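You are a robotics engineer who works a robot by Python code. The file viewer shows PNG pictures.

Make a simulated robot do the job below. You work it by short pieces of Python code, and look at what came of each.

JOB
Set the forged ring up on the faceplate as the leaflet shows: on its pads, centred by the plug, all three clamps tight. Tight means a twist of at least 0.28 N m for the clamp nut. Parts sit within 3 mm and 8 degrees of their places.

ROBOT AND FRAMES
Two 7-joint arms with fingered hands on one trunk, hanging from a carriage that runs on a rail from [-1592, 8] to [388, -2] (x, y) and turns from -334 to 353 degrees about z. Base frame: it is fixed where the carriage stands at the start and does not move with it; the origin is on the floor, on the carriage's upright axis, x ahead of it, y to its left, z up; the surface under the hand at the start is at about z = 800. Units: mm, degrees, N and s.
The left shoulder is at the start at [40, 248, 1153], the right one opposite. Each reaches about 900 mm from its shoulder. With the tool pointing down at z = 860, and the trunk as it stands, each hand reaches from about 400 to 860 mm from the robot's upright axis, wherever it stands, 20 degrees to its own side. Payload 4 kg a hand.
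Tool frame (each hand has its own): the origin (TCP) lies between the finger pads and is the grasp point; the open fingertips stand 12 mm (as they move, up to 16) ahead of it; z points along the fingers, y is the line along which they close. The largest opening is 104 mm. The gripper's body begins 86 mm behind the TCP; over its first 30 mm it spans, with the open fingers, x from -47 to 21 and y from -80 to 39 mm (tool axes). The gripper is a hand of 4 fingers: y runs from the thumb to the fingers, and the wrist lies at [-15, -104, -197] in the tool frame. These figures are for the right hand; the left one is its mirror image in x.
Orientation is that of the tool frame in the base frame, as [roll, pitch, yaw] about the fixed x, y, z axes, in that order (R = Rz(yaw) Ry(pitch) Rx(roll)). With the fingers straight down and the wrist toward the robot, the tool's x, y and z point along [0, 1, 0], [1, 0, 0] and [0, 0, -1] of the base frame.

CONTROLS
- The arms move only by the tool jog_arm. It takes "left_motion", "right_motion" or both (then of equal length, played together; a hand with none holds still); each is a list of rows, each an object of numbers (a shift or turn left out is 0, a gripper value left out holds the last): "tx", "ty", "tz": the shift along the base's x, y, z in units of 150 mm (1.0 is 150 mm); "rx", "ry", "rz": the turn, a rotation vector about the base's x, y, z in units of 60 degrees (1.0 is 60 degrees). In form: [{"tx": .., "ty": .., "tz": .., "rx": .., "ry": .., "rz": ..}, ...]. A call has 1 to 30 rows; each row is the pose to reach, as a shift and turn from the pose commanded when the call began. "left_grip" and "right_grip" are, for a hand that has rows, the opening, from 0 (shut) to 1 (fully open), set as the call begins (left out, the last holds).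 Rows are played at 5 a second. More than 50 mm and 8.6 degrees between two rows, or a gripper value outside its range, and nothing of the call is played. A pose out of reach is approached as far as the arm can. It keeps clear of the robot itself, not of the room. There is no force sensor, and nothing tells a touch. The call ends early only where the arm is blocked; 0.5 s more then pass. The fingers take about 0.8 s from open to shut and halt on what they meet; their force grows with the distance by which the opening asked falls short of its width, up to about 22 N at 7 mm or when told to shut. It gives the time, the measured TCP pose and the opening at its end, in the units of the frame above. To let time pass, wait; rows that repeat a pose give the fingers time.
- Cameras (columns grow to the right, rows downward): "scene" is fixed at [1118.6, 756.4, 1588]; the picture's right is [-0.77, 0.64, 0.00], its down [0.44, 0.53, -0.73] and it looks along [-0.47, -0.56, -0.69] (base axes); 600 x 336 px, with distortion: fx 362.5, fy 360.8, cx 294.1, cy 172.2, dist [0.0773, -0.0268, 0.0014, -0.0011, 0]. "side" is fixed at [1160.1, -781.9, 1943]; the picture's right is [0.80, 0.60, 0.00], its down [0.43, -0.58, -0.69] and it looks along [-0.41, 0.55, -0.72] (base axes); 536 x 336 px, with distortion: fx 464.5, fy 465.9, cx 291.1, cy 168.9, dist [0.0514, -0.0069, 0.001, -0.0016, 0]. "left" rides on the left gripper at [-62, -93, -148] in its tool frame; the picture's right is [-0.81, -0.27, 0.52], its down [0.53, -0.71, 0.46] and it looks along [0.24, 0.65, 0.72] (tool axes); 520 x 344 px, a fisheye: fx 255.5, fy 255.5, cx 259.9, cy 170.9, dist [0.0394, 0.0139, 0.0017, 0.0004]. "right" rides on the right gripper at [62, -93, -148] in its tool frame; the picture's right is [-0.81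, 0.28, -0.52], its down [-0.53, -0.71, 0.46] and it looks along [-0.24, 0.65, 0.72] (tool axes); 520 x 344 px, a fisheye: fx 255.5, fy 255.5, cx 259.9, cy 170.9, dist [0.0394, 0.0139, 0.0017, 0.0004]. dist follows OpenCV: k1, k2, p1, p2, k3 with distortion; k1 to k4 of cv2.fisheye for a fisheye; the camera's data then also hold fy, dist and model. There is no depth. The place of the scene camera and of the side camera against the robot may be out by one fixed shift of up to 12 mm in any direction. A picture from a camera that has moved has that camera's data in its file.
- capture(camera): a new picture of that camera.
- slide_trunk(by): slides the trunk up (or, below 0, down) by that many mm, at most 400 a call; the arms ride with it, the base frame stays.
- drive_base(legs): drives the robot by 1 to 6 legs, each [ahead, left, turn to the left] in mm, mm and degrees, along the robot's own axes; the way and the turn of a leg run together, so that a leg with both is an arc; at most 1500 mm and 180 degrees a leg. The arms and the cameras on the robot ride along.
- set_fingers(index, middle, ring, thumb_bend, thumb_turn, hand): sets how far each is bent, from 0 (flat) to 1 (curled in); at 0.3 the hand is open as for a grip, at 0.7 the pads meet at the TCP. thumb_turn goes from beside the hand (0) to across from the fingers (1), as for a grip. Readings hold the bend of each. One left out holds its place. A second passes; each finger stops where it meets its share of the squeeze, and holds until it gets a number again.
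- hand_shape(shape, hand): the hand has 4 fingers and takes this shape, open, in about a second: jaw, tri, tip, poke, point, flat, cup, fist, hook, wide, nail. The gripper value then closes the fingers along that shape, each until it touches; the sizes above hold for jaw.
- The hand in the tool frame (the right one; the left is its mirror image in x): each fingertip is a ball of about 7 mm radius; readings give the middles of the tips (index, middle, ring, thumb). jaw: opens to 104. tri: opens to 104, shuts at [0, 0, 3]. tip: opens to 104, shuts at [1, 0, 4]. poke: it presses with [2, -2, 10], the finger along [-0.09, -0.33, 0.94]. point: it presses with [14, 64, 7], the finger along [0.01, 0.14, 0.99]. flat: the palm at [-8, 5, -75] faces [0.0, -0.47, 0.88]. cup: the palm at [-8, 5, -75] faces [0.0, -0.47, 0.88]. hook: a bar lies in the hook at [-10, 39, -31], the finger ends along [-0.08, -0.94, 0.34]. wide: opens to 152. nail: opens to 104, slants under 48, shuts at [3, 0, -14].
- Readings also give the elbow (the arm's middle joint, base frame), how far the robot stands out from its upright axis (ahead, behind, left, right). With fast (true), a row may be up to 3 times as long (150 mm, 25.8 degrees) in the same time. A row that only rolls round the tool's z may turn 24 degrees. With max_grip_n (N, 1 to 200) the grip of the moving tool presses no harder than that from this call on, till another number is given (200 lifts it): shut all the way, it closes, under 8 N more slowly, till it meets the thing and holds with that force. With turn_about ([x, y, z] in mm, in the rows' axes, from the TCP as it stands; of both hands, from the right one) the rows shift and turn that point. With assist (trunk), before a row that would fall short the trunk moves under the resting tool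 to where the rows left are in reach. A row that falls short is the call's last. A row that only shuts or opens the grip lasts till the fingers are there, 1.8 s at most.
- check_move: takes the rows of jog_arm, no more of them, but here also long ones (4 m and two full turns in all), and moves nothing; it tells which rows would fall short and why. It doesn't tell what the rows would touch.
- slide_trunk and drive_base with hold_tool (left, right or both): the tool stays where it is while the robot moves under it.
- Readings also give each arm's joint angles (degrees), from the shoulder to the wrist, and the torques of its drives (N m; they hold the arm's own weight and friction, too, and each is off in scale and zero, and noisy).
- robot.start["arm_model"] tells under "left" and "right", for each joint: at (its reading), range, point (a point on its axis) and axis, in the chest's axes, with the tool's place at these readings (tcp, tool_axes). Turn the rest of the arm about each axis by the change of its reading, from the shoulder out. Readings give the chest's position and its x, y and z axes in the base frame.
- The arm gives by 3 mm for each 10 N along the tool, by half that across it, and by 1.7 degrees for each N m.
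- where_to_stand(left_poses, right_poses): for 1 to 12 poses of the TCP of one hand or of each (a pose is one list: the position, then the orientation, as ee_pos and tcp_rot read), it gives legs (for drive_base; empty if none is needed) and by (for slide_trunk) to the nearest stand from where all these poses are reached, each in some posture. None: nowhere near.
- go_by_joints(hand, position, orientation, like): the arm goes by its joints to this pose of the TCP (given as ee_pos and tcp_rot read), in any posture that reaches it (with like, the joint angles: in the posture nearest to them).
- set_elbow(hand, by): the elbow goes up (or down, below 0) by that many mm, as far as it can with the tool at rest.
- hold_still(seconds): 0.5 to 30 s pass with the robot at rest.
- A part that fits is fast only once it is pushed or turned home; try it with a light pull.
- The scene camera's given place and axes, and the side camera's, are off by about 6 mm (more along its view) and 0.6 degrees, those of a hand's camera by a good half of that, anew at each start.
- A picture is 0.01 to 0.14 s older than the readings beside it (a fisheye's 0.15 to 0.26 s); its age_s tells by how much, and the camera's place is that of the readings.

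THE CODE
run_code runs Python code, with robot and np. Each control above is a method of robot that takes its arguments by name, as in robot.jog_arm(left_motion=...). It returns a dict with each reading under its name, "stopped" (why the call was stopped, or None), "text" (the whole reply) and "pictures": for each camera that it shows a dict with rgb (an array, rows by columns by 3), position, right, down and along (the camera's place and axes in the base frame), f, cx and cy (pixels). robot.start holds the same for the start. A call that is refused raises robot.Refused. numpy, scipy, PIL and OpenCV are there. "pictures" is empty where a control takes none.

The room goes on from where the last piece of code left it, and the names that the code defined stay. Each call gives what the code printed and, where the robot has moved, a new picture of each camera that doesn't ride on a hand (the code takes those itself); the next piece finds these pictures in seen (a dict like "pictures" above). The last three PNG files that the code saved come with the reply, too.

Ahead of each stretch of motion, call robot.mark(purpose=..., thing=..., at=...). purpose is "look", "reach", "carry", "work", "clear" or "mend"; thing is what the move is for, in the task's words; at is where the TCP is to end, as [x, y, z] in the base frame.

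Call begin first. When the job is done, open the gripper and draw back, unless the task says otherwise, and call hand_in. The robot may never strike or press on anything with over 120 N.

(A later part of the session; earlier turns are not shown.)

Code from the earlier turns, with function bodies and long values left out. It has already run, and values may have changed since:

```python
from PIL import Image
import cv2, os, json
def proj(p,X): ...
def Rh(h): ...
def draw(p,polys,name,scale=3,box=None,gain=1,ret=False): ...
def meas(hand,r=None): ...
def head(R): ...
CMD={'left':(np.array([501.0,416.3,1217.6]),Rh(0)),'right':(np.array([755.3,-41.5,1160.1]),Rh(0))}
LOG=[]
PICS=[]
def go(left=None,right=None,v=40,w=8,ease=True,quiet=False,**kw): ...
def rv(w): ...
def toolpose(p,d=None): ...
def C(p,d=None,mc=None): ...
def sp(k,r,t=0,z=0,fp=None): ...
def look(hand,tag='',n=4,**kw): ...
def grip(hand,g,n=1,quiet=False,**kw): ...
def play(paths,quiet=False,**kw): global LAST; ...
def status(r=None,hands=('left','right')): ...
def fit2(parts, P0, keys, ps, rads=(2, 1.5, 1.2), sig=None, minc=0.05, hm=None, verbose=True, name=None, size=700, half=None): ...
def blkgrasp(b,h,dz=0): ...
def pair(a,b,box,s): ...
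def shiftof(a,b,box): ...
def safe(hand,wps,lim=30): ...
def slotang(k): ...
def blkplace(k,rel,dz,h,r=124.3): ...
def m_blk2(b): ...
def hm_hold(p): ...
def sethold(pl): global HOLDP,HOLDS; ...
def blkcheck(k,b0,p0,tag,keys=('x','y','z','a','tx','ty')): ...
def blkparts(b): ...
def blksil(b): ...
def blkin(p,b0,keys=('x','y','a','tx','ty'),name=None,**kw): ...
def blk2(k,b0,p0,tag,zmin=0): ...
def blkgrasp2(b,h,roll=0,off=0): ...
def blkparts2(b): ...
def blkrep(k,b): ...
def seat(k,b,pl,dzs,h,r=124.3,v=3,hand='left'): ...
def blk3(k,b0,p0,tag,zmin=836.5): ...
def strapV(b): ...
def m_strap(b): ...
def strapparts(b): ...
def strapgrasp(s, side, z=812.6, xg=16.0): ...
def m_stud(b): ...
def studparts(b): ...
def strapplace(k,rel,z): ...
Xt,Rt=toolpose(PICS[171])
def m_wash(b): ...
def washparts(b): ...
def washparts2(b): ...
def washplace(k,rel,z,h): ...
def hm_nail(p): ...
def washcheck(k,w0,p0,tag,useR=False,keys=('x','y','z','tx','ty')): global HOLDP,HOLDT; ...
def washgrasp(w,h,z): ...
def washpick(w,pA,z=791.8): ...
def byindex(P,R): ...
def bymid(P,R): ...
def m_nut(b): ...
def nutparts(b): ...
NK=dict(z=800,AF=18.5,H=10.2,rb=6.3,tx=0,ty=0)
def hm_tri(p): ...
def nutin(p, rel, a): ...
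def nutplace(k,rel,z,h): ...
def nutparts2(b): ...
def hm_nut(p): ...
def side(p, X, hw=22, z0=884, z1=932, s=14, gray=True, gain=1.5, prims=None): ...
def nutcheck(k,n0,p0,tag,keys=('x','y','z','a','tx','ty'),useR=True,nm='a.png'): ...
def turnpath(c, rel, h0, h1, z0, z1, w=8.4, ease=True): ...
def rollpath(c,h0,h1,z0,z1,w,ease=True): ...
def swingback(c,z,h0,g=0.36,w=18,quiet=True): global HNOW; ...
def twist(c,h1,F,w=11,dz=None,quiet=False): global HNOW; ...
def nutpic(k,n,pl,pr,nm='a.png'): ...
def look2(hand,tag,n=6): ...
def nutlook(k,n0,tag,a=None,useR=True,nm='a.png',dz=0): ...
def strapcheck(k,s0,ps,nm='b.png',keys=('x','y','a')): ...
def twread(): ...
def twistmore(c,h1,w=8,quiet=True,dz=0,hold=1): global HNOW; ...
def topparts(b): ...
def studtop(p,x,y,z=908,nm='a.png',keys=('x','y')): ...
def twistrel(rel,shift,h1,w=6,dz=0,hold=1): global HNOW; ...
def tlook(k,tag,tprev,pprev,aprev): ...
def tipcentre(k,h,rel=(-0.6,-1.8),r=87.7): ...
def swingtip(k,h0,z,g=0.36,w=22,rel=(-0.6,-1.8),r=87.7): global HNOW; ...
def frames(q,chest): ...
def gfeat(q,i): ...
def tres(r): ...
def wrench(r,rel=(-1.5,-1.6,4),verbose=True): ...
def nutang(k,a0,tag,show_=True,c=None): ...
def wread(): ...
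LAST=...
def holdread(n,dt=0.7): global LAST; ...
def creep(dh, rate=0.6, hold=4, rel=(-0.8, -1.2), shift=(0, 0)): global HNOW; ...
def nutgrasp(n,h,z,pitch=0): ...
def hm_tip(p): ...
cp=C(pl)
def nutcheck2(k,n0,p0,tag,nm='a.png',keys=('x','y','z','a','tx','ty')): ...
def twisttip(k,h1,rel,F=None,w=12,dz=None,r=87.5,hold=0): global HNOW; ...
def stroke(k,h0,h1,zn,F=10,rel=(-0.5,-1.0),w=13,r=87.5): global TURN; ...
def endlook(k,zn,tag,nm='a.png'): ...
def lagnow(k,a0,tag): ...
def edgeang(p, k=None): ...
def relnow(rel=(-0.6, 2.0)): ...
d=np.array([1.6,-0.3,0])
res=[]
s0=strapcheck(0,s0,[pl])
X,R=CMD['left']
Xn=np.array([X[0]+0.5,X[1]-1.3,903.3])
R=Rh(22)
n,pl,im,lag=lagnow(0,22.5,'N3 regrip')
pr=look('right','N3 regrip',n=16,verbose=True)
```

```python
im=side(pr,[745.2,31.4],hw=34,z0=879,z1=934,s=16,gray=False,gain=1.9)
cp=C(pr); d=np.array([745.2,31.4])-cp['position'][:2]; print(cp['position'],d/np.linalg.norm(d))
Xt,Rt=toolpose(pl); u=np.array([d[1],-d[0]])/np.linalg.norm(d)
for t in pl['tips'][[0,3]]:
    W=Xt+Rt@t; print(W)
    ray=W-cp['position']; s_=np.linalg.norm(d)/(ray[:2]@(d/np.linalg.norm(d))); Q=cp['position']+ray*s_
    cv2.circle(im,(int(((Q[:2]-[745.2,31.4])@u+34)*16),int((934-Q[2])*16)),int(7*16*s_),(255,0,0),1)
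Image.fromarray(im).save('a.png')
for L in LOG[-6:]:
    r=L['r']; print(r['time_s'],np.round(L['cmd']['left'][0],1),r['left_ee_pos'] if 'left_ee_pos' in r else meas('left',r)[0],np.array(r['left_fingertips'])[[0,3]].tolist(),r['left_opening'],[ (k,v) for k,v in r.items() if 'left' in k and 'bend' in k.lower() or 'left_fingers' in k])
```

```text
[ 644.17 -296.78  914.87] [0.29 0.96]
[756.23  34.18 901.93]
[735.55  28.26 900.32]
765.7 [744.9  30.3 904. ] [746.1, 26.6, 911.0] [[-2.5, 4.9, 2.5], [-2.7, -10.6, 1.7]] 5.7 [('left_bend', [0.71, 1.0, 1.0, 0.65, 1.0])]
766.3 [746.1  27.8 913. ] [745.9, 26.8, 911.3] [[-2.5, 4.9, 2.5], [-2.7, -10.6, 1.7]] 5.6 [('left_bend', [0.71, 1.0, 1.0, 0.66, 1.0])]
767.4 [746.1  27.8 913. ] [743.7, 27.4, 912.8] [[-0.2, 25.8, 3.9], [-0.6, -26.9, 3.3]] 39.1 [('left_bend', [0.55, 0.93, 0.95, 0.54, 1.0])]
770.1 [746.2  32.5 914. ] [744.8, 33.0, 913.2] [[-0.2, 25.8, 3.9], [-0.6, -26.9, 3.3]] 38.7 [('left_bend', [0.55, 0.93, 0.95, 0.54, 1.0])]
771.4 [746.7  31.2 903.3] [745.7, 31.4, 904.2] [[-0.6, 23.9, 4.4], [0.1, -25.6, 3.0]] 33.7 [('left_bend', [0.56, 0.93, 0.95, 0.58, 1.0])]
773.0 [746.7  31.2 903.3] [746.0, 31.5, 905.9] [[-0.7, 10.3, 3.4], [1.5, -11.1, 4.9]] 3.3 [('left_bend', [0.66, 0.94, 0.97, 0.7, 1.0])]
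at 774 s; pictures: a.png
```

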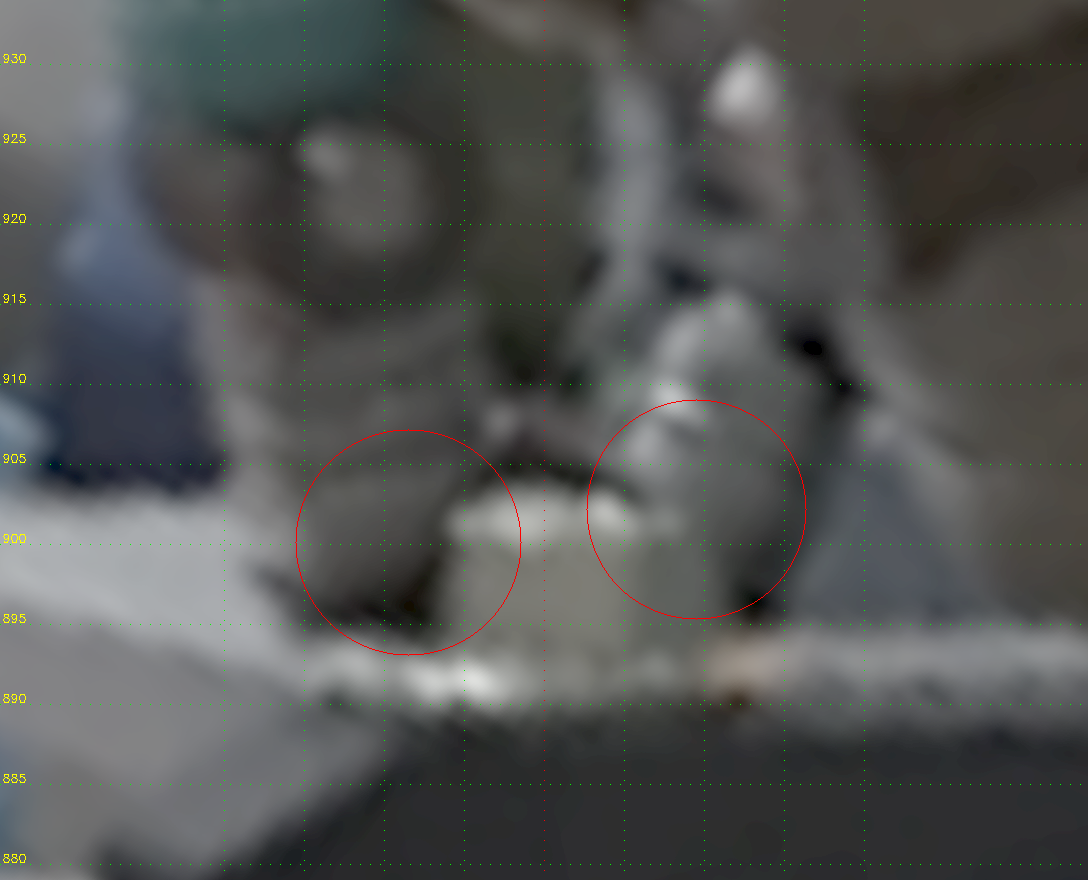

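```python
for L in LOG:
    r=L['r']
    if 'left_fingertips' in r and 400<r['time_s']<625 and 'left' in L['moved'] and L['cmd']['left'][0][2]<907 and L['cmd']['left'][0][2]>890:
        t=np.array(r['left_fingertips'])[[0,3]]; w=wrench(r,verbose=False)
        print('%.1f y %.0f h %.1f z %.1f meas %.1f'%(r['time_s'],L['cmd']['left'][0][1],head(L['cmd']['left'][1]),L['cmd']['left'][0][2],meas('left',r)[0][2]),t.tolist(),'gap %.1f'%(t[0,1]-t[1,1]),'open',r['left_opening'],r['left_bend'],'Mz %.2f'%-w[5],'Fz %.1f'%(meas('left',r)[1].T@w[:3])[2])
```

```text
448.1 y -44 h 170.0 z 905.9 meas 905.9 [[-8.8, 13.2, 4.0], [0.5, -15.3, 3.0]] gap 28.5 open 12.4 [0.66, 0.68, 1.0, 0.64, 1.0] Mz 0.02 Fz -0.5
452.3 y -43 h 30.0 z 905.9 meas 905.4 [[-9.3, 25.2, 4.5], [-0.6, -26.6, 2.8]] gap 51.8 open 38.1 [0.56, 0.56, 0.95, 0.56, 1.0] Mz -0.02 Fz 1.2
457.5 y -43 h 170.0 z 904.8 meas 905.4 [[-9.0, 13.3, 3.9], [0.1, -14.9, 2.7]] gap 28.2 open 12.1 [0.66, 0.65, 1.0, 0.65, 1.0] Mz -0.01 Fz -0.4
461.7 y -43 h 30.0 z 904.5 meas 905.1 [[-9.0, 26.2, 3.0], [0.4, -26.9, 2.7]] gap 53.1 open 36.2 [0.56, 0.56, 0.95, 0.56, 1.0] Mz 0.03 Fz 1.0
465.8 y -43 h -70.0 z 904.3 meas 904.2 [[-9.0, 13.6, 3.8], [0.1, -13.0, 2.6]] gap 26.6 open 9.0 [0.65, 0.69, 1.0, 0.66, 1.0] Mz 0.08 Fz -0.5
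468.2 y -43 h -110.0 z 904.3 meas 903.5 [[-7.8, 14.5, 4.2], [-1.1, -11.7, 3.1]] gap 26.2 open 8.1 [0.64, 0.7, 1.0, 0.66, 1.0] Mz 0.05 Fz 0.1
469.4 y -42 h -110.0 z 904.3 meas 903.8 [[-7.8, 14.5, 4.2], [-0.7, -12.2, 3.0]] gap 26.7 open 8.4 [0.64, 0.7, 1.0, 0.66, 1.0] Mz -0.01 Fz 0.7
472.3 y -45 h -145.0 z 904.3 meas 905.3 [[-8.7, 15.8, 3.8], [0.7, -10.0, 2.3]] gap 25.8 open 8.4 [0.63, 0.73, 1.0, 0.67, 1.0] Mz -0.05 Fz -2.6
488.2 y -44 h 12.0 z 904.2 meas 903.8 [[0.9, 22.9, 4.2], [0.2, -24.4, 2.9]] gap 47.3 open 33.1 [0.57, 0.93, 0.95, 0.57, 1.0] Mz -0.05 Fz -0.2
490.0 y -44 h 12.0 z 904.2 meas 903.8 [[-0.5, 11.7, 4.1], [0.0, -16.2, 2.7]] gap 27.9 open 12.0 [0.66, 0.96, 0.98, 0.63, 1.0] Mz -0.00 Fz -0.7
492.5 y -45 h -33.0 z 904.2 meas 902.6 [[-0.5, 11.7, 4.1], [-0.7, -15.3, 2.6]] gap 27.0 open 12.1 [0.65, 1.0, 1.0, 0.63, 1.0] Mz 0.10 Fz -0.5
495.0 y -45 h -78.0 z 904.2 meas 902.6 [[-0.5, 11.7, 4.1], [-0.7, -15.3, 2.6]] gap 27.0 open 12.1 [0.65, 1.0, 1.0, 0.63, 1.0] Mz -0.14 Fz 0.2
497.5 y -45 h -123.0 z 904.2 meas 903.4 [[-0.5, 11.7, 4.1], [0.2, -15.2, 1.8]] gap 26.9 open 12.0 [0.65, 1.0, 1.0, 0.63, 1.0] Mz -0.04 Fz -0.7
500.2 y -45 h -173.0 z 904.2 meas 903.8 [[-0.5, 11.7, 4.1], [0.2, -15.2, 1.8]] gap 26.9 open 12.0 [0.65, 1.0, 1.0, 0.63, 1.0] Mz 0.09 Fz -0.1
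504.0 y -43 h 8.0 z 904.4 meas 905.3 [[0.3, 25.6, 4.1], [-0.3, -25.7, 2.6]] gap 51.3 open 39.6 [0.55, 0.93, 0.95, 0.54, 1.0] Mz 0.03 Fz 0.5
505.9 y -43 h 8.0 z 904.4 meas 903.4 [[-1.2, 11.8, 3.1], [-0.2, -15.4, 2.4]] gap 27.2 open 14.5 [0.67, 0.96, 0.98, 0.63, 1.0] Mz -0.00 Fz -0.8
508.6 y -44 h -37.0 z 904.4 meas 903.1 [[-0.8, 12.9, 4.1], [-3.5, -15.0, 2.2]] gap 27.9 open 14.3 [0.66, 1.0, 1.0, 0.63, 1.0] Mz 0.05 Fz 0.2
510.1 y -45 h -49.0 z 904.4 meas 904.2 [[-0.8, 12.9, 4.1], [-2.1, -15.0, 2.9]] gap 27.9 open 13.6 [0.66, 1.0, 1.0, 0.63, 1.0] Mz 0.01 Fz 0.2
512.0 y -46 h -74.0 z 904.4 meas 904.0 [[-0.8, 12.9, 4.1], [-1.8, -16.1, 1.1]] gap 29.0 open 13.5 [0.65, 1.0, 1.0, 0.63, 1.0] Mz 0.08 Fz -1.7
513.7 y -46 h -94.0 z 904.4 meas 904.1 [[-0.8, 12.9, 4.1], [-2.3, -16.1, 2.6]] gap 29.0 open 13.5 [0.65, 1.0, 1.0, 0.63, 1.0] Mz 0.24 Fz 0.3
515.2 y -47 h -106.0 z 904.4 meas 902.1 [[-2.7, 8.1, 3.1], [2.1, -15.7, 2.0]] gap 23.8 open 12.9 [0.7, 1.0, 1.0, 0.63, 1.0] Mz 0.10 Fz 3.7
516.6 y -47 h -106.0 z 904.4 meas 904.7 [[-0.2, 26.7, 3.7], [0.1, -28.4, 3.7]] gap 55.1 open 41.8 [0.54, 0.93, 0.95, 0.54, 1.0] Mz -0.14 Fz 0.6
518.5 y -45 h -63.0 z 904.4 meas 903.2 [[-0.7, 23.7, 3.8], [-0.2, -25.3, 3.2]] gap 49.0 open 34.4 [0.56, 0.93, 0.95, 0.58, 1.0] Mz 0.11 Fz -0.0
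520.2 y -45 h -63.0 z 904.4 meas 903.3 [[-0.7, 12.2, 4.1], [1.7, -15.4, 2.5]] gap 27.6 open 13.9 [0.65, 0.96, 0.99, 0.64, 1.0] Mz 0.06 Fz -0.6
522.0 y -46 h -93.0 z 904.4 meas 903.7 [[0.6, 13.0, 3.0], [-4.9, -14.5, 3.1]] gap 27.5 open 13.8 [0.65, 1.0, 1.0, 0.64, 0.99] Mz 0.15 Fz -1.3
523.3 y -46 h -93.0 z 904.4 meas 905.4 [[-0.1, 24.7, 4.9], [-0.8, -24.9, 2.6]] gap 49.6 open 35.1 [0.56, 0.94, 0.95, 0.57, 1.0] Mz -0.02 Fz 0.7
524.7 y -45 h -70.0 z 904.4 meas 903.7 [[-0.1, 24.7, 4.9], [-0.8, -24.9, 2.6]] gap 49.6 open 35.3 [0.56, 0.93, 0.95, 0.57, 1.0] Mz 0.13 Fz 0.9
526.0 y -45 h -70.0 z 904.4 meas 904.3 [[-0.3, 12.4, 3.8], [-0.4, -14.2, 2.2]] gap 26.6 open 16.2 [0.65, 0.95, 0.97, 0.64, 1.0] Mz 0.04 Fz 0.2
528.0 y -46 h -90.0 z 904.4 meas 904.6 [[-1.2, 13.0, 4.5], [-3.1, -14.2, 1.7]] gap 27.2 open 13.8 [0.65, 1.0, 1.0, 0.64, 1.0] Mz 0.10 Fz -0.2
528.6 y -46 h -90.0 z 904.4 meas 904.6 [[-1.2, 13.0, 4.5], [-3.1, -14.2, 1.7]] gap 27.2 open 13.8 [0.65, 1.0, 1.0, 0.64, 1.0] Mz 0.08 Fz -0.4
529.2 y -46 h -90.0 z 904.4 meas 904.1 [[0.2, 12.4, 4.1], [-2.3, -14.5, 1.2]] gap 26.9 open 13.8 [0.65, 1.0, 1.0, 0.64, 1.0] Mz 0.12 Fz -0.5
529.8 y -46 h -90.0 z 904.4 meas 904.1 [[-1.1, 12.8, 3.7], [-3.3, -14.9, 3.6]] gap 27.7 open 13.8 [0.65, 1.0, 1.0, 0.64, 1.0] Mz 0.19 Fz 0.4
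530.6 y -46 h -90.0 z 904.4 meas 904.1 [[-1.1, 12.8, 3.7], [-1.8, -15.2, 3.3]] gap 28.0 open 13.7 [0.65, 1.0, 1.0, 0.64, 1.0] Mz 0.14 Fz 0.1
531.4 y -46 h -90.0 z 904.4 meas 904.1 [[-1.1, 12.8, 3.7], [-1.8, -15.2, 3.3]] gap 28.0 open 13.8 [0.65, 1.0, 1.0, 0.64, 1.0] Mz 0.22 Fz 1.2
532.2 y -46 h -90.0 z 904.4 meas 904.2 [[-1.1, 12.8, 3.7], [0.0, -15.0, 2.5]] gap 27.8 open 14.2 [0.65, 1.0, 1.0, 0.63, 1.0] Mz 0.20 Fz 0.9
533.0 y -46 h -90.0 z 904.4 meas 904.2 [[-1.1, 12.8, 3.7], [0.0, -15.0, 2.5]] gap 27.8 open 14.2 [0.65, 1.0, 1.0, 0.63, 1.0] Mz 0.30 Fz 0.3
536.3 y -46 h -97.0 z 904.4 meas 903.9 [[-1.1, 12.8, 3.7], [0.8, -15.3, 2.7]] gap 28.1 open 14.1 [0.65, 1.0, 1.0, 0.63, 1.0] Mz 0.32 Fz 1.3
536.9 y -46 h -97.0 z 904.4 meas 903.9 [[-1.1, 12.8, 3.7], [0.8, -15.3, 2.7]] gap 28.1 open 14.1 [0.65, 1.0, 1.0, 0.63, 1.0] Mz 0.31 Fz 0.5
537.5 y -46 h -97.0 z 904.4 meas 903.9 [[-1.1, 12.8, 3.7], [0.8, -15.3, 2.7]] gap 28.1 open 14.1 [0.65, 1.0, 1.0, 0.63, 1.0] Mz 0.41 Fz 1.1
539.3 y -46 h -99.5 z 904.4 meas 902.5 [[-1.8, 8.2, 1.0], [3.6, -13.9, 1.3]] gap 22.1 open 14.0 [0.71, 1.0, 1.0, 0.63, 1.0] Mz 0.15 Fz 3.3
539.8 y -46 h -99.5 z 904.4 meas 902.5 [[-1.8, 8.2, 1.0], [2.2, -13.9, 1.3]] gap 22.1 open 13.9 [0.71, 1.0, 1.0, 0.63, 1.0] Mz 0.07 Fz 3.0
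540.3 y -46 h -99.5 z 904.4 meas 902.5 [[-1.0, 7.5, 2.6], [2.2, -13.9, 1.3]] gap 21.4 open 13.9 [0.71, 1.0, 1.0, 0.63, 1.0] Mz -0.02 Fz 3.0
541.9 y -46 h -99.5 z 904.4 meas 903.9 [[-1.1, 25.9, 3.4], [0.0, -26.7, 3.2]] gap 52.6 open 41.2 [0.55, 0.93, 0.95, 0.54, 1.0] Mz 0.02 Fz 0.6
583.2 y 108 h 158.0 z 906.4 meas 905.3 [[-0.4, 14.5, 4.3], [-0.1, -15.1, 3.2]] gap 29.6 open 15.8 [0.65, 1.0, 1.0, 0.64, 1.0] Mz 0.04 Fz -0.4
587.8 y 108 h 38.0 z 906.4 meas 906.4 [[-1.8, 26.3, 3.6], [0.0, -26.1, 3.1]] gap 52.4 open 37.8 [0.55, 0.93, 0.95, 0.56, 1.0] Mz -0.00 Fz -0.5
593.6 y 108 h 158.0 z 905.2 meas 904.9 [[-0.1, 14.6, 3.8], [-0.1, -15.0, 2.9]] gap 29.6 open 15.5 [0.64, 1.0, 1.0, 0.64, 1.0] Mz -0.08 Fz 0.1
597.9 y 108 h 38.0 z 905.2 meas 905.7 [[0.3, 26.4, 4.3], [-0.4, -26.6, 3.4]] gap 53.0 open 37.4 [0.55, 0.93, 0.95, 0.56, 1.0] Mz -0.00 Fz 0.2
603.8 y 108 h 158.0 z 904.2 meas 903.8 [[-1.4, 13.2, 3.9], [0.0, -16.1, 3.3]] gap 29.3 open 14.3 [0.65, 1.0, 1.0, 0.64, 1.0] Mz 0.07 Fz -0.0
608.2 y 109 h 38.0 z 904.4 meas 905.2 [[0.3, 24.3, 4.9], [-0.6, -26.2, 3.0]] gap 50.5 open 35.7 [0.56, 0.93, 0.95, 0.56, 1.0] Mz -0.03 Fz 0.2
613.3 y 107 h -142.0 z 904.2 meas 903.2 [[-1.0, 12.6, 4.1], [-1.1, -15.2, 2.9]] gap 27.8 open 11.8 [0.65, 1.0, 1.0, 0.64, 1.0] Mz 0.03 Fz 0.3
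616.2 y 108 h 158.0 z 904.2 meas 903.6 [[-0.5, 13.3, 3.7], [-2.1, -14.8, 2.7]] gap 28.1 open 11.9 [0.65, 1.0, 1.0, 0.64, 1.0] Mz 0.11 Fz -4.7
621.0 y 109 h -12.0 z 904.5 meas 905.1 [[0.0, 26.2, 3.9], [0.2, -26.6, 2.2]] gap 52.8 open 38.3 [0.55, 0.93, 0.95, 0.55, 1.0] Mz 0.06 Fz 3.8
622.6 y 109 h -12.0 z 904.5 meas 905.2 [[0.2, 11.7, 4.2], [0.3, -16.0, 2.2]] gap 27.7 open 16.0 [0.65, 0.94, 0.97, 0.63, 1.0] Mz 0.01 Fz -0.1
at 774 s; pictures: none, as the robot has not moved
```

```python
cp=C(pl); c=np.round(proj(cp,np.array([toolpose(pl)[0]]))[0]).astype(int); print(c)
box=(c[0]-75,c[1]-85,c[0]+45,c[1]+50)
ims=[]
for i in (323,330,364,369):
    im=draw(C(PICS[i]),[],None,4,box,1.6,True).copy(); im[::40,::4]=(0,255,0); im[::4,::40]=(0,255,0); cv2.putText(im,str(i),(5,15),0,0.6,(255,255,0),2); ims.append(im)
Image.fromarray(np.vstack([np.hstack(ims[:2]),np.hstack(ims[2:])])).save('a.png')
```

```text
[267 221]
at 774 s; pictures: a.png
```

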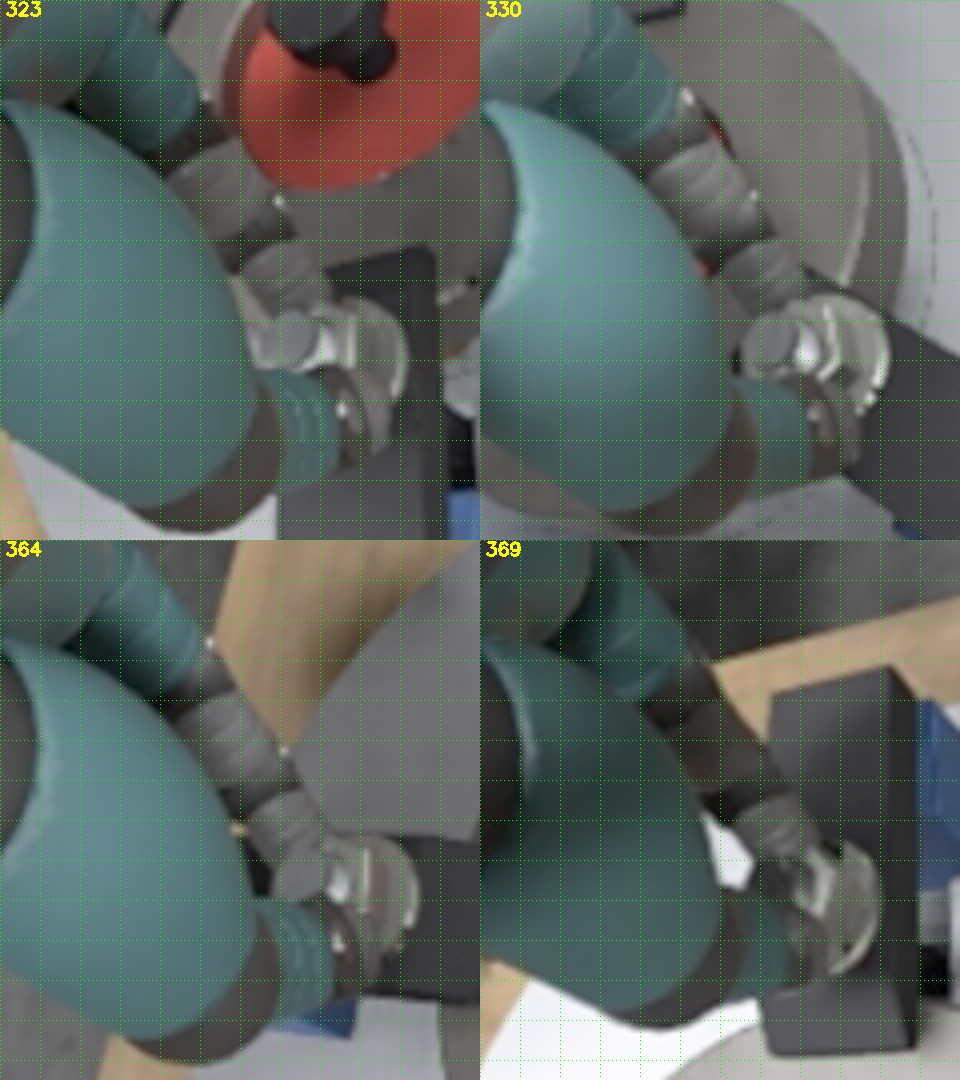

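```python
robot.mark(purpose='mend',thing='third clamp nut',at=[746.2,31.7,904.2])
X,R=CMD['left']; Xn=np.array([X[0]-0.3,X[1]+0.6,904.2])
play({'left':[(X,R),(Xn,R),(Xn,R),(Xn,R)]},True,left_grip=0.3); wread()
n,pl,im,lag=lagnow(0,20,'N3 reopened'); ims=[im]
Image.fromarray(im).save('a.png')
pr=look('right','N3 reopened',n=12,verbose=False)
Image.fromarray(side(pr,[745.2,31.4],hw=34,z0=879,z1=934,s=14,gray=False,gain=1.9)).save('b.png')
```

```text
herr -0.20 perr [ 0.1 -3.1 -0. ] tips [[-0.2, 23.5, 4.0], [0.0, -23.2, 3.2]]  t 776.2 h 21.8 F(tool) [0.4 0.2 0.5]  Mz(cw) 0.02 +-0.08  chi 1.2
Traceback (most recent call last):
  File "code233", line 2, in look2
    p=shot(hand,n,tag); p['sp']=np.array([0.8,0.8,0.8,0.15,0.15,0.8]); locate(p,verbose=False); locate(p); return p
                                                                       ~~~~~~^^^^^^^^^^^^^^^^^
  File "code85", line 12, in locate
    prior(p); texmap(p); M_=matches([p],REFS,rad=4,nref=2); Gp=group(M_); cps={r['id']:C(r) for r in REFS}
                                                               ~~~~~^^^^
  File "code22", line 10, in group
    out.append((a,b,camray(PICS[a],[m[1] for m in L]),camray(PICS[b],[m[3] for m in L]),np.array([m[4] for m in L])))
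                    ~~~~~~^^^^^^^^^^^^^^^^^^^^^^^^^^^
  File "code22", line 9, in camray
    q={k:p[k] for k in ('f','fy','cx','cy','dist','model')}; q.update(right=[1,0,0],down=[0,1,0],along=[0,0,1]); return ray(q,uv)
                                                                                                                        ~~~^^^^^^
TypeError: 'numpy.ndarray' object is not callable
at 776 s; pictures: scene, side
```

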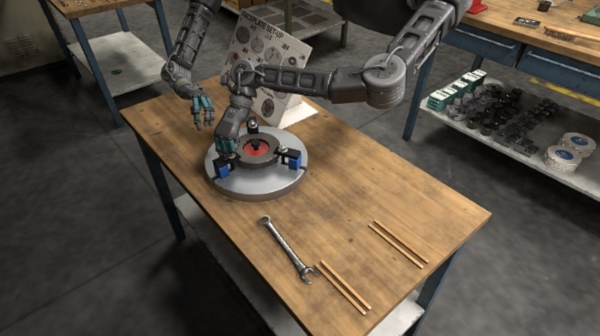

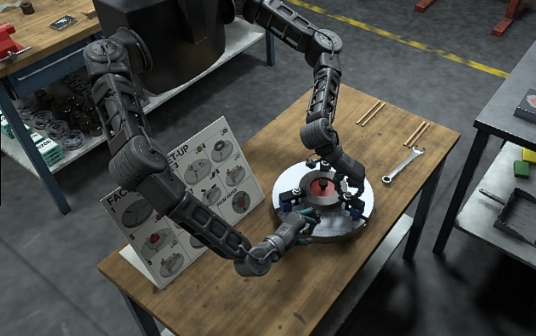

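```python
import linecache, ast
defs_={}
for i_ in range(0,400):
    src_=''.join(linecache.getlines('code%d'%i_))
    if not src_: continue
    try: tr_=ast.parse(src_)
    except Exception: continue
    for nd_ in tr_.body:
        if isinstance(nd_,ast.FunctionDef): defs_[nd_.name]=(i_,ast.get_source_segment(src_,nd_))
bad_=[k for k in defs_ if not callable(globals().get(k))]
print(bad_); print(defs_['ray'])
exec(defs_['ray'][1])
n,pl,im,lag=lagnow(0,20,'N3 reopened')
Image.fromarray(im).save('a.png')
pr=look('right','N3 reopened',n=12,verbose=False)
Image.fromarray(side(pr,[745.2,31.4],hw=34,z0=879,z1=934,s=14,gray=False,gain=1.9)).save('b.png')
```

```text
['ray', 'A', 'B', 'res', 'f']
(2, "def ray(p,uv):\n    uv=np.atleast_2d(np.array(uv,float))\n    if p['model']=='fisheye':\n        x=(uv[:,0]-p['cx'])/p['f']; y=(uv[:,1]-p['cy'])/p['fy']; td=np.hypot(x,y); k=p['dist']; th=td.copy()\n        for i in range(20):\n            f=th*(1+k[0]*th**2+k[1]*th**4+k[2]*th**6+k[3]*th**8)-td\n            df=1+3*k[0]*th**2+5*k[1]*th**4+7*k[2]*th**6+9*k[3]*th**8\n            th-=f/df\n        s=np.sin(th)/np.maximum(td,1e-9)\n        d=np.c_[x*s,y*s,np.cos(th)]\n    else:\n        n=cv2.undistortPoints(uv.reshape(-1,1,2),Kof(p),np.array(p['dist'])).reshape(-1,2)\n        d=np.c_[n,np.ones(len(n))]; d/=np.linalg.norm(d,axis=1)[:,None]\n    return d@Rof(p)")
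pic 372 tex 44 edges 69 rms 0.61 tool [745.35  31.62 903.75] -cmd [-1.06 -0.19 -0.45] sd [0.14 0.11 0.1 ] rot [ 0.06 -0.19 -0.21]
nut r,t [87.96 -0.51] in tool [-0.5   0.12] a -2.7 a-h -24.4
at 776 s; pictures: a.png, b.png
```

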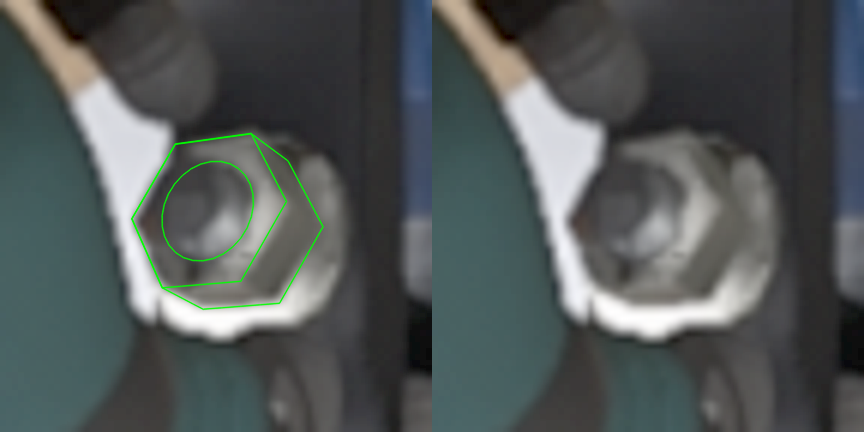

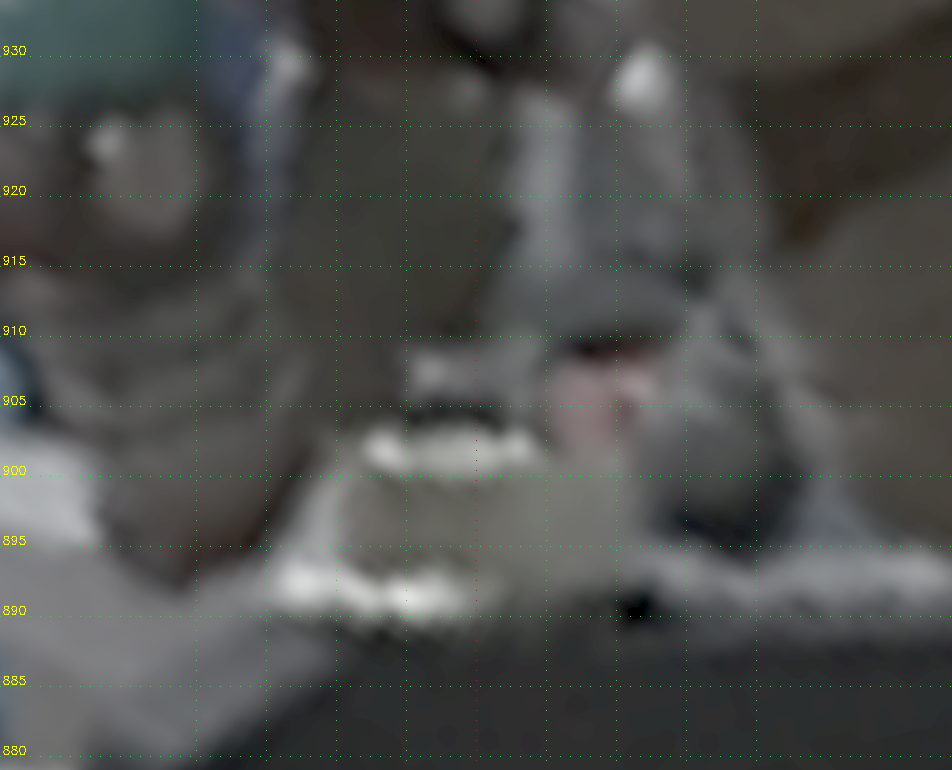

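```python
robot.mark(purpose='work',thing='third clamp nut',at=[747.4,31.7,904.0])
HNOW=-3.
go(left=[(np.array([747.4,31.7,904.0]),HNOW)],w=8,quiet=True)
grip('left',0,max_grip_n=10,quiet=True); wread(); print(LAST['left_opening'],LAST['left_bend'])
n,pl,im,lag=lagnow(0,-3,'N3 light pinch')
Image.fromarray(im).save('a.png')
pr=look('right','N3 light pinch',n=12,verbose=False)
Image.fromarray(side(pr,[745.2,31.4],hw=34,z0=879,z1=934,s=14,gray=False,gain=1.9)).save('b.png')
```

```text
herr  0.10 perr [ 0.5 -1.8 -0.5] tips [[0.1, 13.7, 4.3], [0.0, -14.4, 3.7]]  t 779.5 h -2.9 F(tool) [ 0.1 -0.3  0.2]  Mz(cw) 0.04 +-0.07  chi 1.7
15.5 [0.64, 0.96, 0.99, 0.64, 1.0]
pic 374 tex 34 edges 67 rms 0.56 tool [746.44  32.33 902.89] -cmd [-0.96  0.63 -1.11] sd [0.12 0.1  0.09] rot [0.13 0.05 0.15]
nut r,t [87.39 -0.24] in tool [-0.92 -1.28] a -3.3 a-h -0.4
at 779 s; pictures: scene, side, a.png, b.png
```

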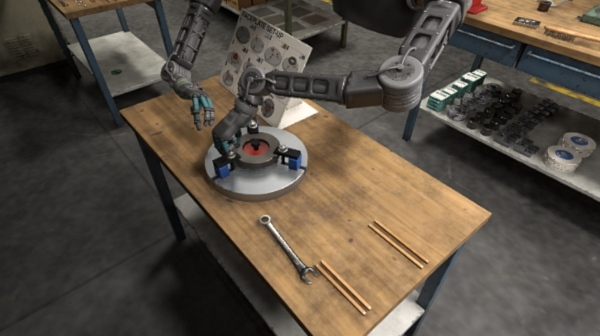

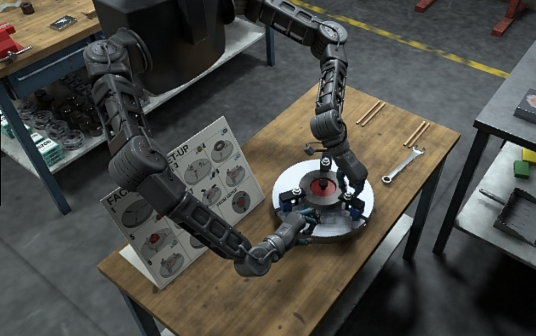

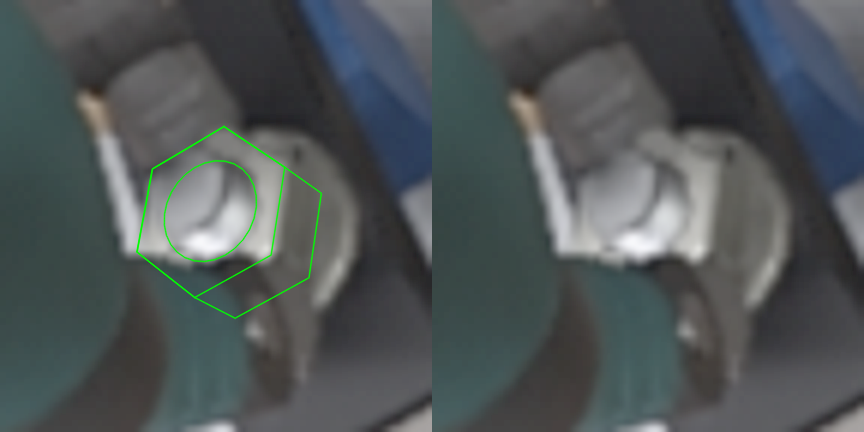

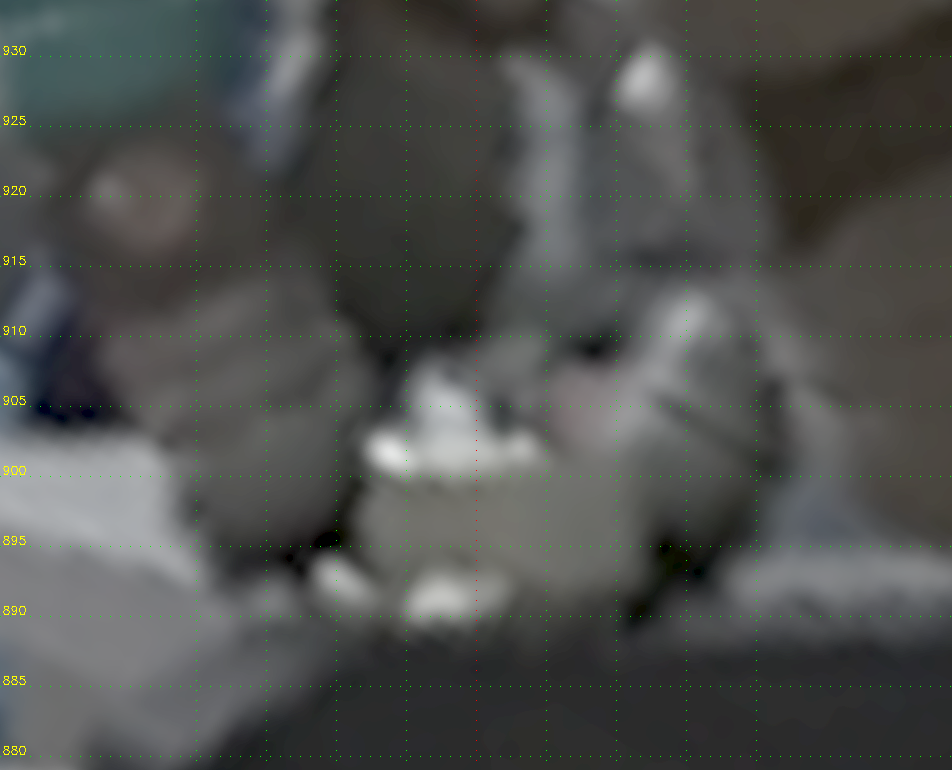

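```python
play({'left':[CMD['left']]*3},True,left_grip=0,max_grip_n=200); wread(); print(LAST['left_opening'],LAST['left_bend'])
t_=np.array(LAST['left_fingertips']); assert t_[0,1]-t_[3,1]>25.5
creep(-25,rate=3,hold=3,rel=(-0.8,-1.3)); print(LAST['left_opening'],LAST['left_bend'])
n,pl,im,lag=lagnow(0,HNOW+4,'N3 t1'); s0=strapcheck(0,s0,[pl]); Image.fromarray(np.hstack([im,cv2.resize(edgeang(pl),(336,432))])).save('a.png')
```

```text
herr  0.10 perr [ 0.5 -1.9 -0.4] tips [[-1.6, 13.6, 5.0], [-0.4, -13.8, 2.8]]  t 780.3 h -2.9 F(tool) [-0.2  0.   0. ]  Mz(cw) 0.01 +-0.08  chi 1.0
13.6 [0.65, 1.0, 1.0, 0.64, 1.0]
herr  0.10 perr [-0.4  1.1 -5.8] tips [[-1.9, 7.1, 1.1], [-0.5, -9.9, 1.0]]  t 783.2 h -27.9 F(tool) [-1.4  1.3 11.1]  Mz(cw) 0.11 +-0.08  chi 1.8
11.9 [0.71, 1.0, 1.0, 0.65, 1.0]
pic 376 tex 54 edges 59 rms 0.58 tool [749.07  31.57 910.27] -cmd [1.49 0.5  6.27] sd [0.12 0.08 0.07] rot [-0.24 -0.27  0.38]
nut r,t [88.21 -0.35] in tool [-1.6  -2.81] a -17.6 a-h 10.0
x=745.89(0.06) y=31.17(0.05) a=-1.44(0.15) n 162 rms 0.57
strap 0 r,t [88.17 -0.56] yaw -1.2
at 783 s; pictures: scene, side, b.png, a.png
```

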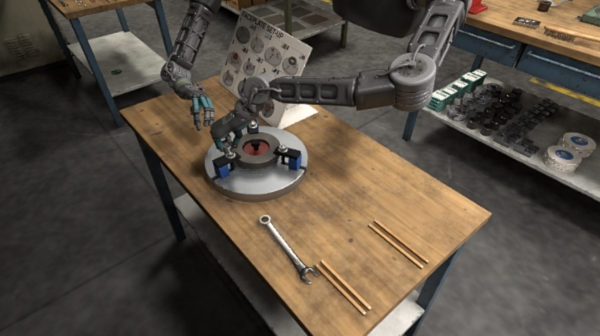

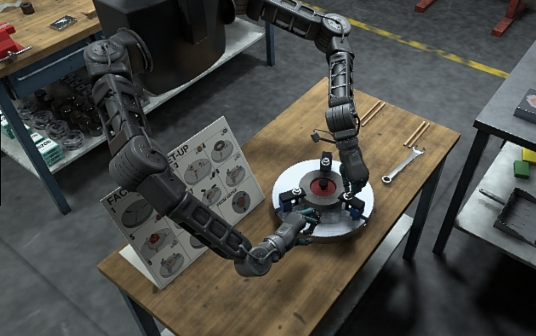

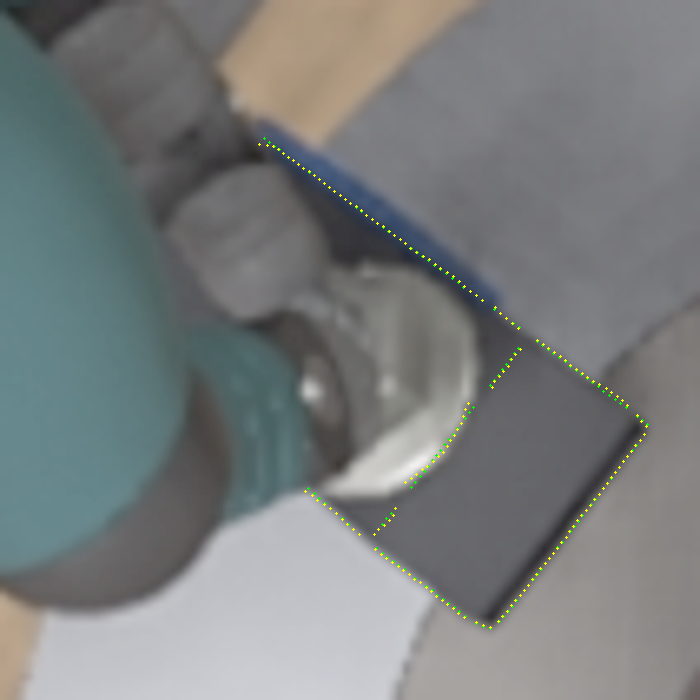

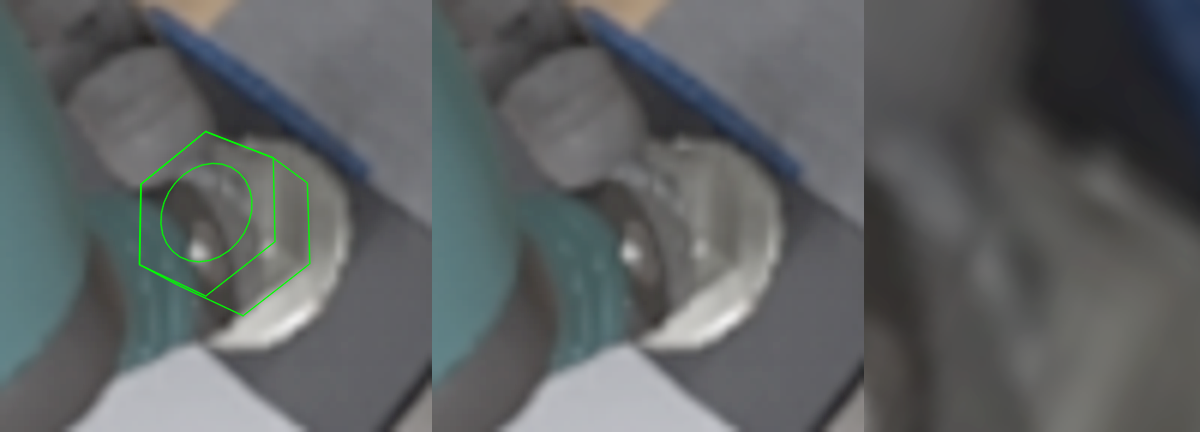

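```python
for p in PICS[262:337]:
    if p['cam']=='right': print(p['id'],p['tag'],np.round(p['cmd'][0]),'| prev left',PICS[p['id']-1]['cam'],PICS[p['id']-1]['tag'],np.round(toolpose(PICS[p['id']-1])[0],1),'h %.0f'%head(PICS[p['id']-1]['cmd'][1]))
pr=look('right','N3 ridden',n=12,verbose=False)
Image.fromarray(side(pr,[745.2,31.4],hw=34,z0=879,z1=934,s=14,gray=False,gain=1.9)).save('b.png')
```

```text
263 N1 stroke2 [ 735. -138.  898.] | prev left left N1 stroke2 [613.  -44.8 907.9] h 170
265 N1 stroke3 [ 735. -138.  898.] | prev left left N1 stroke3 [612.8 -43.4 906.7] h 170
267 N1 stroke4 [ 735. -138.  898.] | prev left left N1 stroke4 [612.5 -44.8 906.1] h 170
269 N1 stroke5 [ 735. -138.  898.] | prev left left N1 stroke5 [613.4 -42.6 905.1] h 170
271 N1 stroke6a [ 735. -138.  898.] | prev left left N1 stroke6a [614.6 -42.9 903.7] h -70
275 N1 6c [ 735. -138.  898.] | prev left left N1 stroke6c [616.5 -44.3 903.8] h -145
277 N1 tip over [ 735. -138.  898.] | prev left left N1 tip over [613.8 -43.7 925.5] h 16
284 N1 t185 [ 735. -138.  898.] | prev left left N1 t185 [612.2 -44.5 903.4] h -173
304 N2 over stud [ 735. -138.  898.] | prev left left N2 over stud [612.4 106.6 925.3] h 38
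306 N2 on stud [ 735. -138.  898.] | prev left left N2 on stud [612.8 107.3 916.8] h 38
308 N2 at thread [ 735. -138.  898.] | prev left left N2 at thread [613.2 107.7 910.7] h 38
310 N2 stroke1 [ 735. -138.  898.] | prev left left N2 stroke1 [613.2 108.2 909.3] h 158
312 N2 stroke2 [ 735. -138.  898.] | prev left left N2 stroke2 [612.6 108.1 907. ] h 158
314 N2 stroke3 [ 735. -138.  898.] | prev left left N2 stroke3 [611.7 109.1 905.8] h 158
316 N2 stroke4 [ 735. -138.  898.] | prev left left N2 stroke4 [613.1 108.5 905.1] h 158
318 N2 stroke5 [ 735. -138.  898.] | prev left left N2 stroke5 [612.3 108.2 903. ] h 158
320 N2 stroke6 [ 735. -138.  898.] | prev left left N2 stroke6 [612.5 107.2 903.5] h -142
322 N2 stroke6b [ 735. -138.  898.] | prev left left N2 stroke6b [612.6 108.8 903.4] h 158
332 N2 slipped [ 735. -138.  898.] | prev left left N2 bite8 [616.9  98.8 907.8] h -97
at 783 s; pictures: b.png
```

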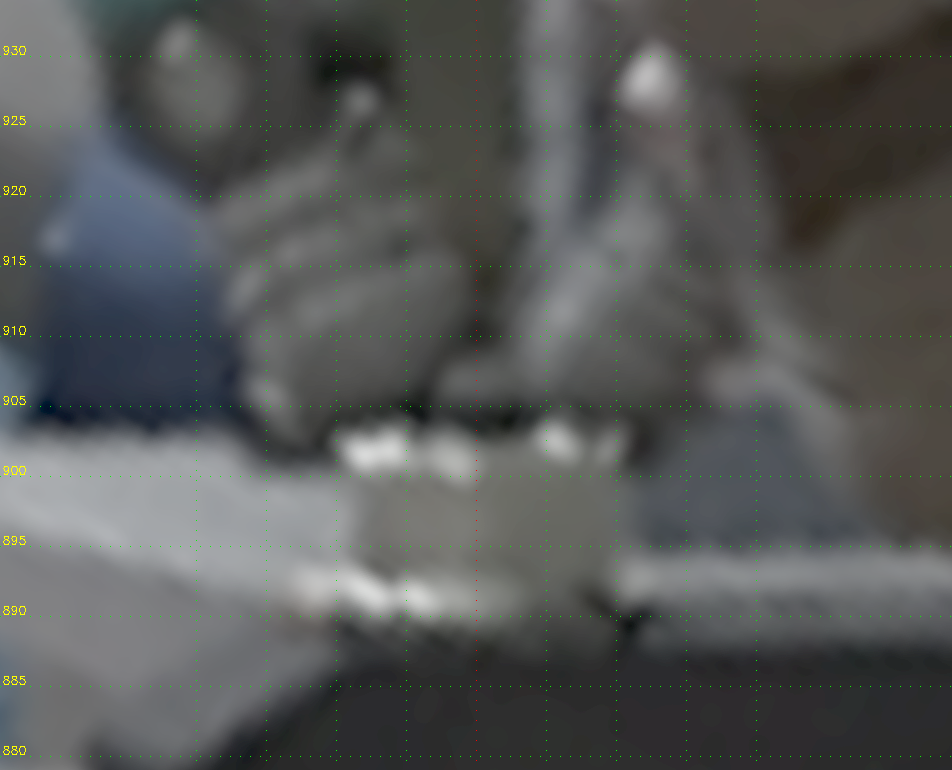

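```python
ims=[side(PICS[284],[612.9,-44.3],hw=26,z0=881,z1=924,s=13,gray=False,gain=1.9),side(PICS[322],[613.4,108.9],hw=26,z0=881,z1=924,s=13,gray=False,gain=1.9),side(PICS[375],[745.2,31.4],hw=26,z0=881,z1=924,s=13,gray=False,gain=1.9),side(pr,[612.9,-44.3],hw=26,z0=881,z1=924,s=13,gray=False,gain=1.9)]
Image.fromarray(np.vstack([np.hstack(ims[:2]),np.hstack(ims[2:])])).save('a.png')
for i,nm_,c0,a0 in ((337,'nut1',(613.6,109),-74),(333,'nut1',(613.6,109),-74),(367,'nut0',(744.8,31.3),22.5),(372,'nut0',(745.6,31.2),-2.7)):
    print(i,nm_,end=' ')
    fit2(nutparts2,dict(NK,x=c0[0],y=c0[1],z=892.9,a=a0),['x','y','a','AF','H'],[PICS[i]],hm=hm_nut,rads=(2,1.5,1.2),sig=dict(x=2,y=2,a=15,AF=2,H=2))
```

```text
337 nut1 x=614.03(0.11) y=108.72(0.14) a=-73.74(1.03) AF=19.38(0.14) H=8.62(0.29) n 118 rms 0.56
333 nut1 x=614.13(0.09) y=108.71(0.14) a=-73.54(0.98) AF=19.30(0.12) H=8.71(0.29) n 136 rms 0.63
367 nut0 x=744.85(0.12) y=31.32(0.14) a=22.42(1.13) AF=18.34(0.13) H=9.60(0.29) n 155 rms 0.96
372 nut0 x=745.83(0.10) y=31.46(0.15) a=-2.41(1.24) AF=18.64(0.14) H=9.23(0.27) n 139 rms 0.95
at 783 s; pictures: a.png
```

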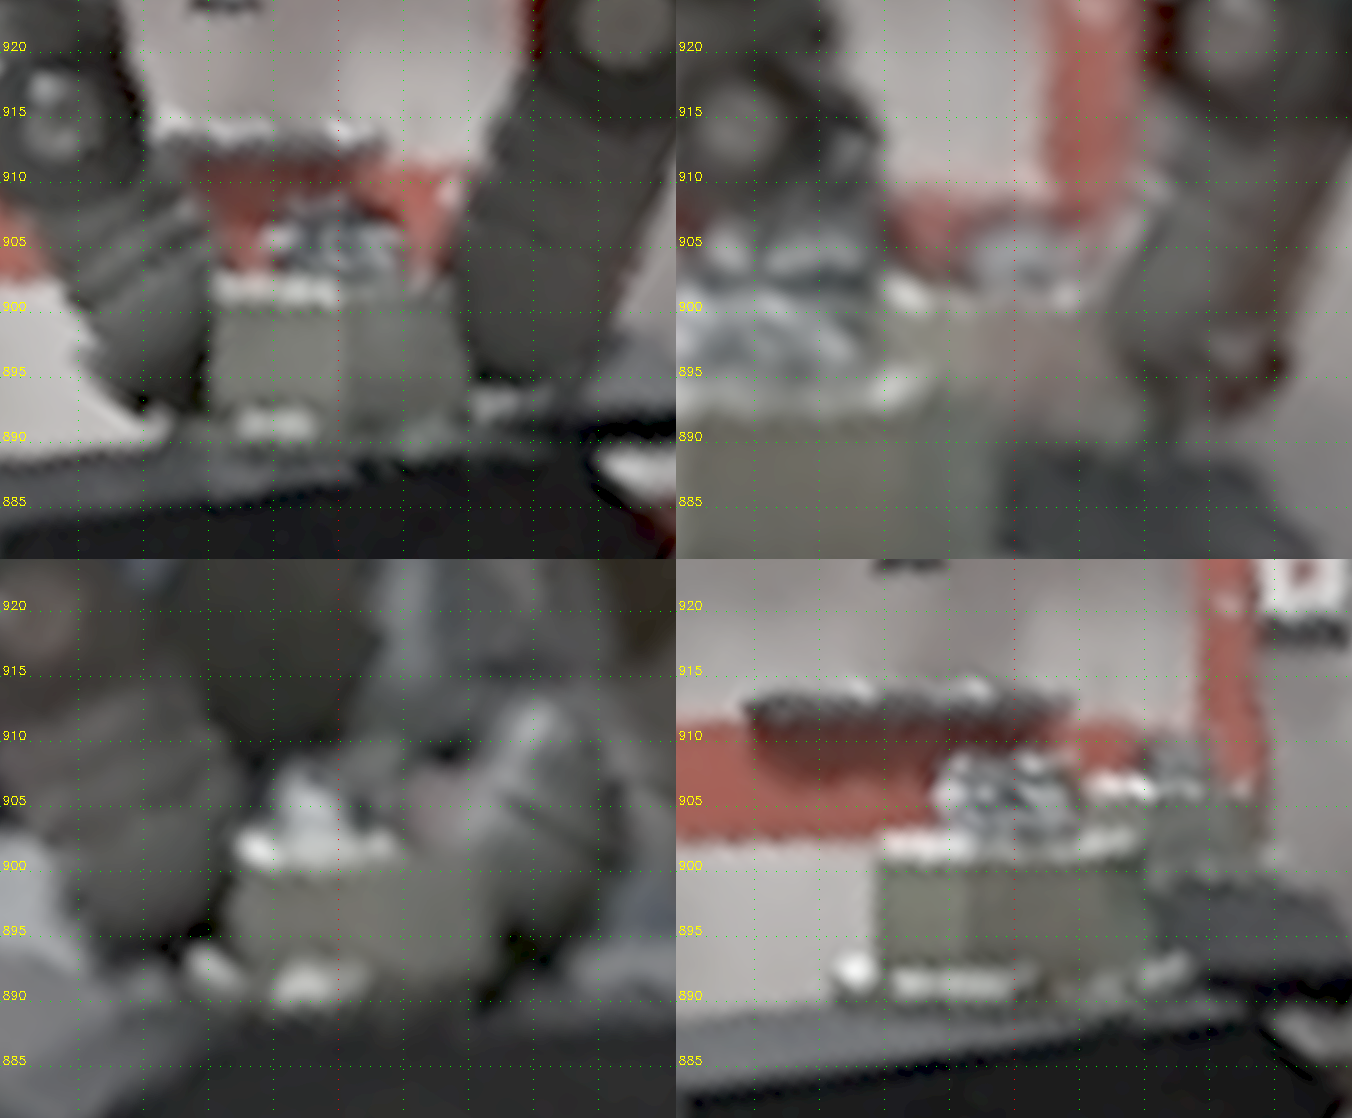

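```python
robot.mark(purpose='mend',thing='third clamp nut',at=[747.,31.5,910.])
X,R=CMD['left']; Xn=X+[0,0,6]
play({'left':[(X+[0,0,4],R),(Xn,R)]},True)
grip('left',0.33,quiet=True); wread()
n,pl,im,lag=lagnow(0,-17,'N3 open2'); 
for a0 in (-3,-15,-28,-45):
    nn=fit2(nutparts2,dict(NK,x=n['x'],y=n['y'],z=892.9,a=a0),['x','y','a'],[pl],hm=hm_nut,rads=(2.5,1.5,1.2),sig=dict(x=1,y=1,a=15))
Image.fromarray(im).save('a.png'); s0=strapcheck(0,s0,[pl])
```

```text
herr -0.10 perr [ 0.2 -1.4  1.4] tips [[-0.3, 24.8, 4.1], [-0.2, -25.0, 3.3]]  t 784.9 h -28.1 F(tool) [0.4 0.7 0.9]  Mz(cw) 0.05 +-0.08  chi 2.2
pic 378 tex 53 edges 59 rms 0.56 tool [746.72  31.42 908.86] -cmd [-0.86  0.35 -1.14] sd [0.12 0.09 0.07] rot [ 0.1   0.15 -0.1 ]
nut r,t [88.25  0.14] in tool [ 0.04 -0.83] a -20.4 a-h 7.7
x=746.13(0.08) y=31.58(0.07) a=-15.14(1.27) n 134 rms 0.98
x=745.96(0.07) y=31.87(0.07) a=-20.17(1.06) n 139 rms 0.92
x=745.97(0.07) y=31.86(0.07) a=-20.47(1.09) n 134 rms 0.91
x=746.01(0.09) y=32.60(0.08) a=-37.58(1.41) n 113 rms 1.07
x=745.89(0.06) y=31.11(0.06) a=-1.48(0.18) n 120 rms 0.55
strap 0 r,t [88.18 -0.61] yaw -1.2
at 785 s; pictures: scene, side, a.png, b.png
```

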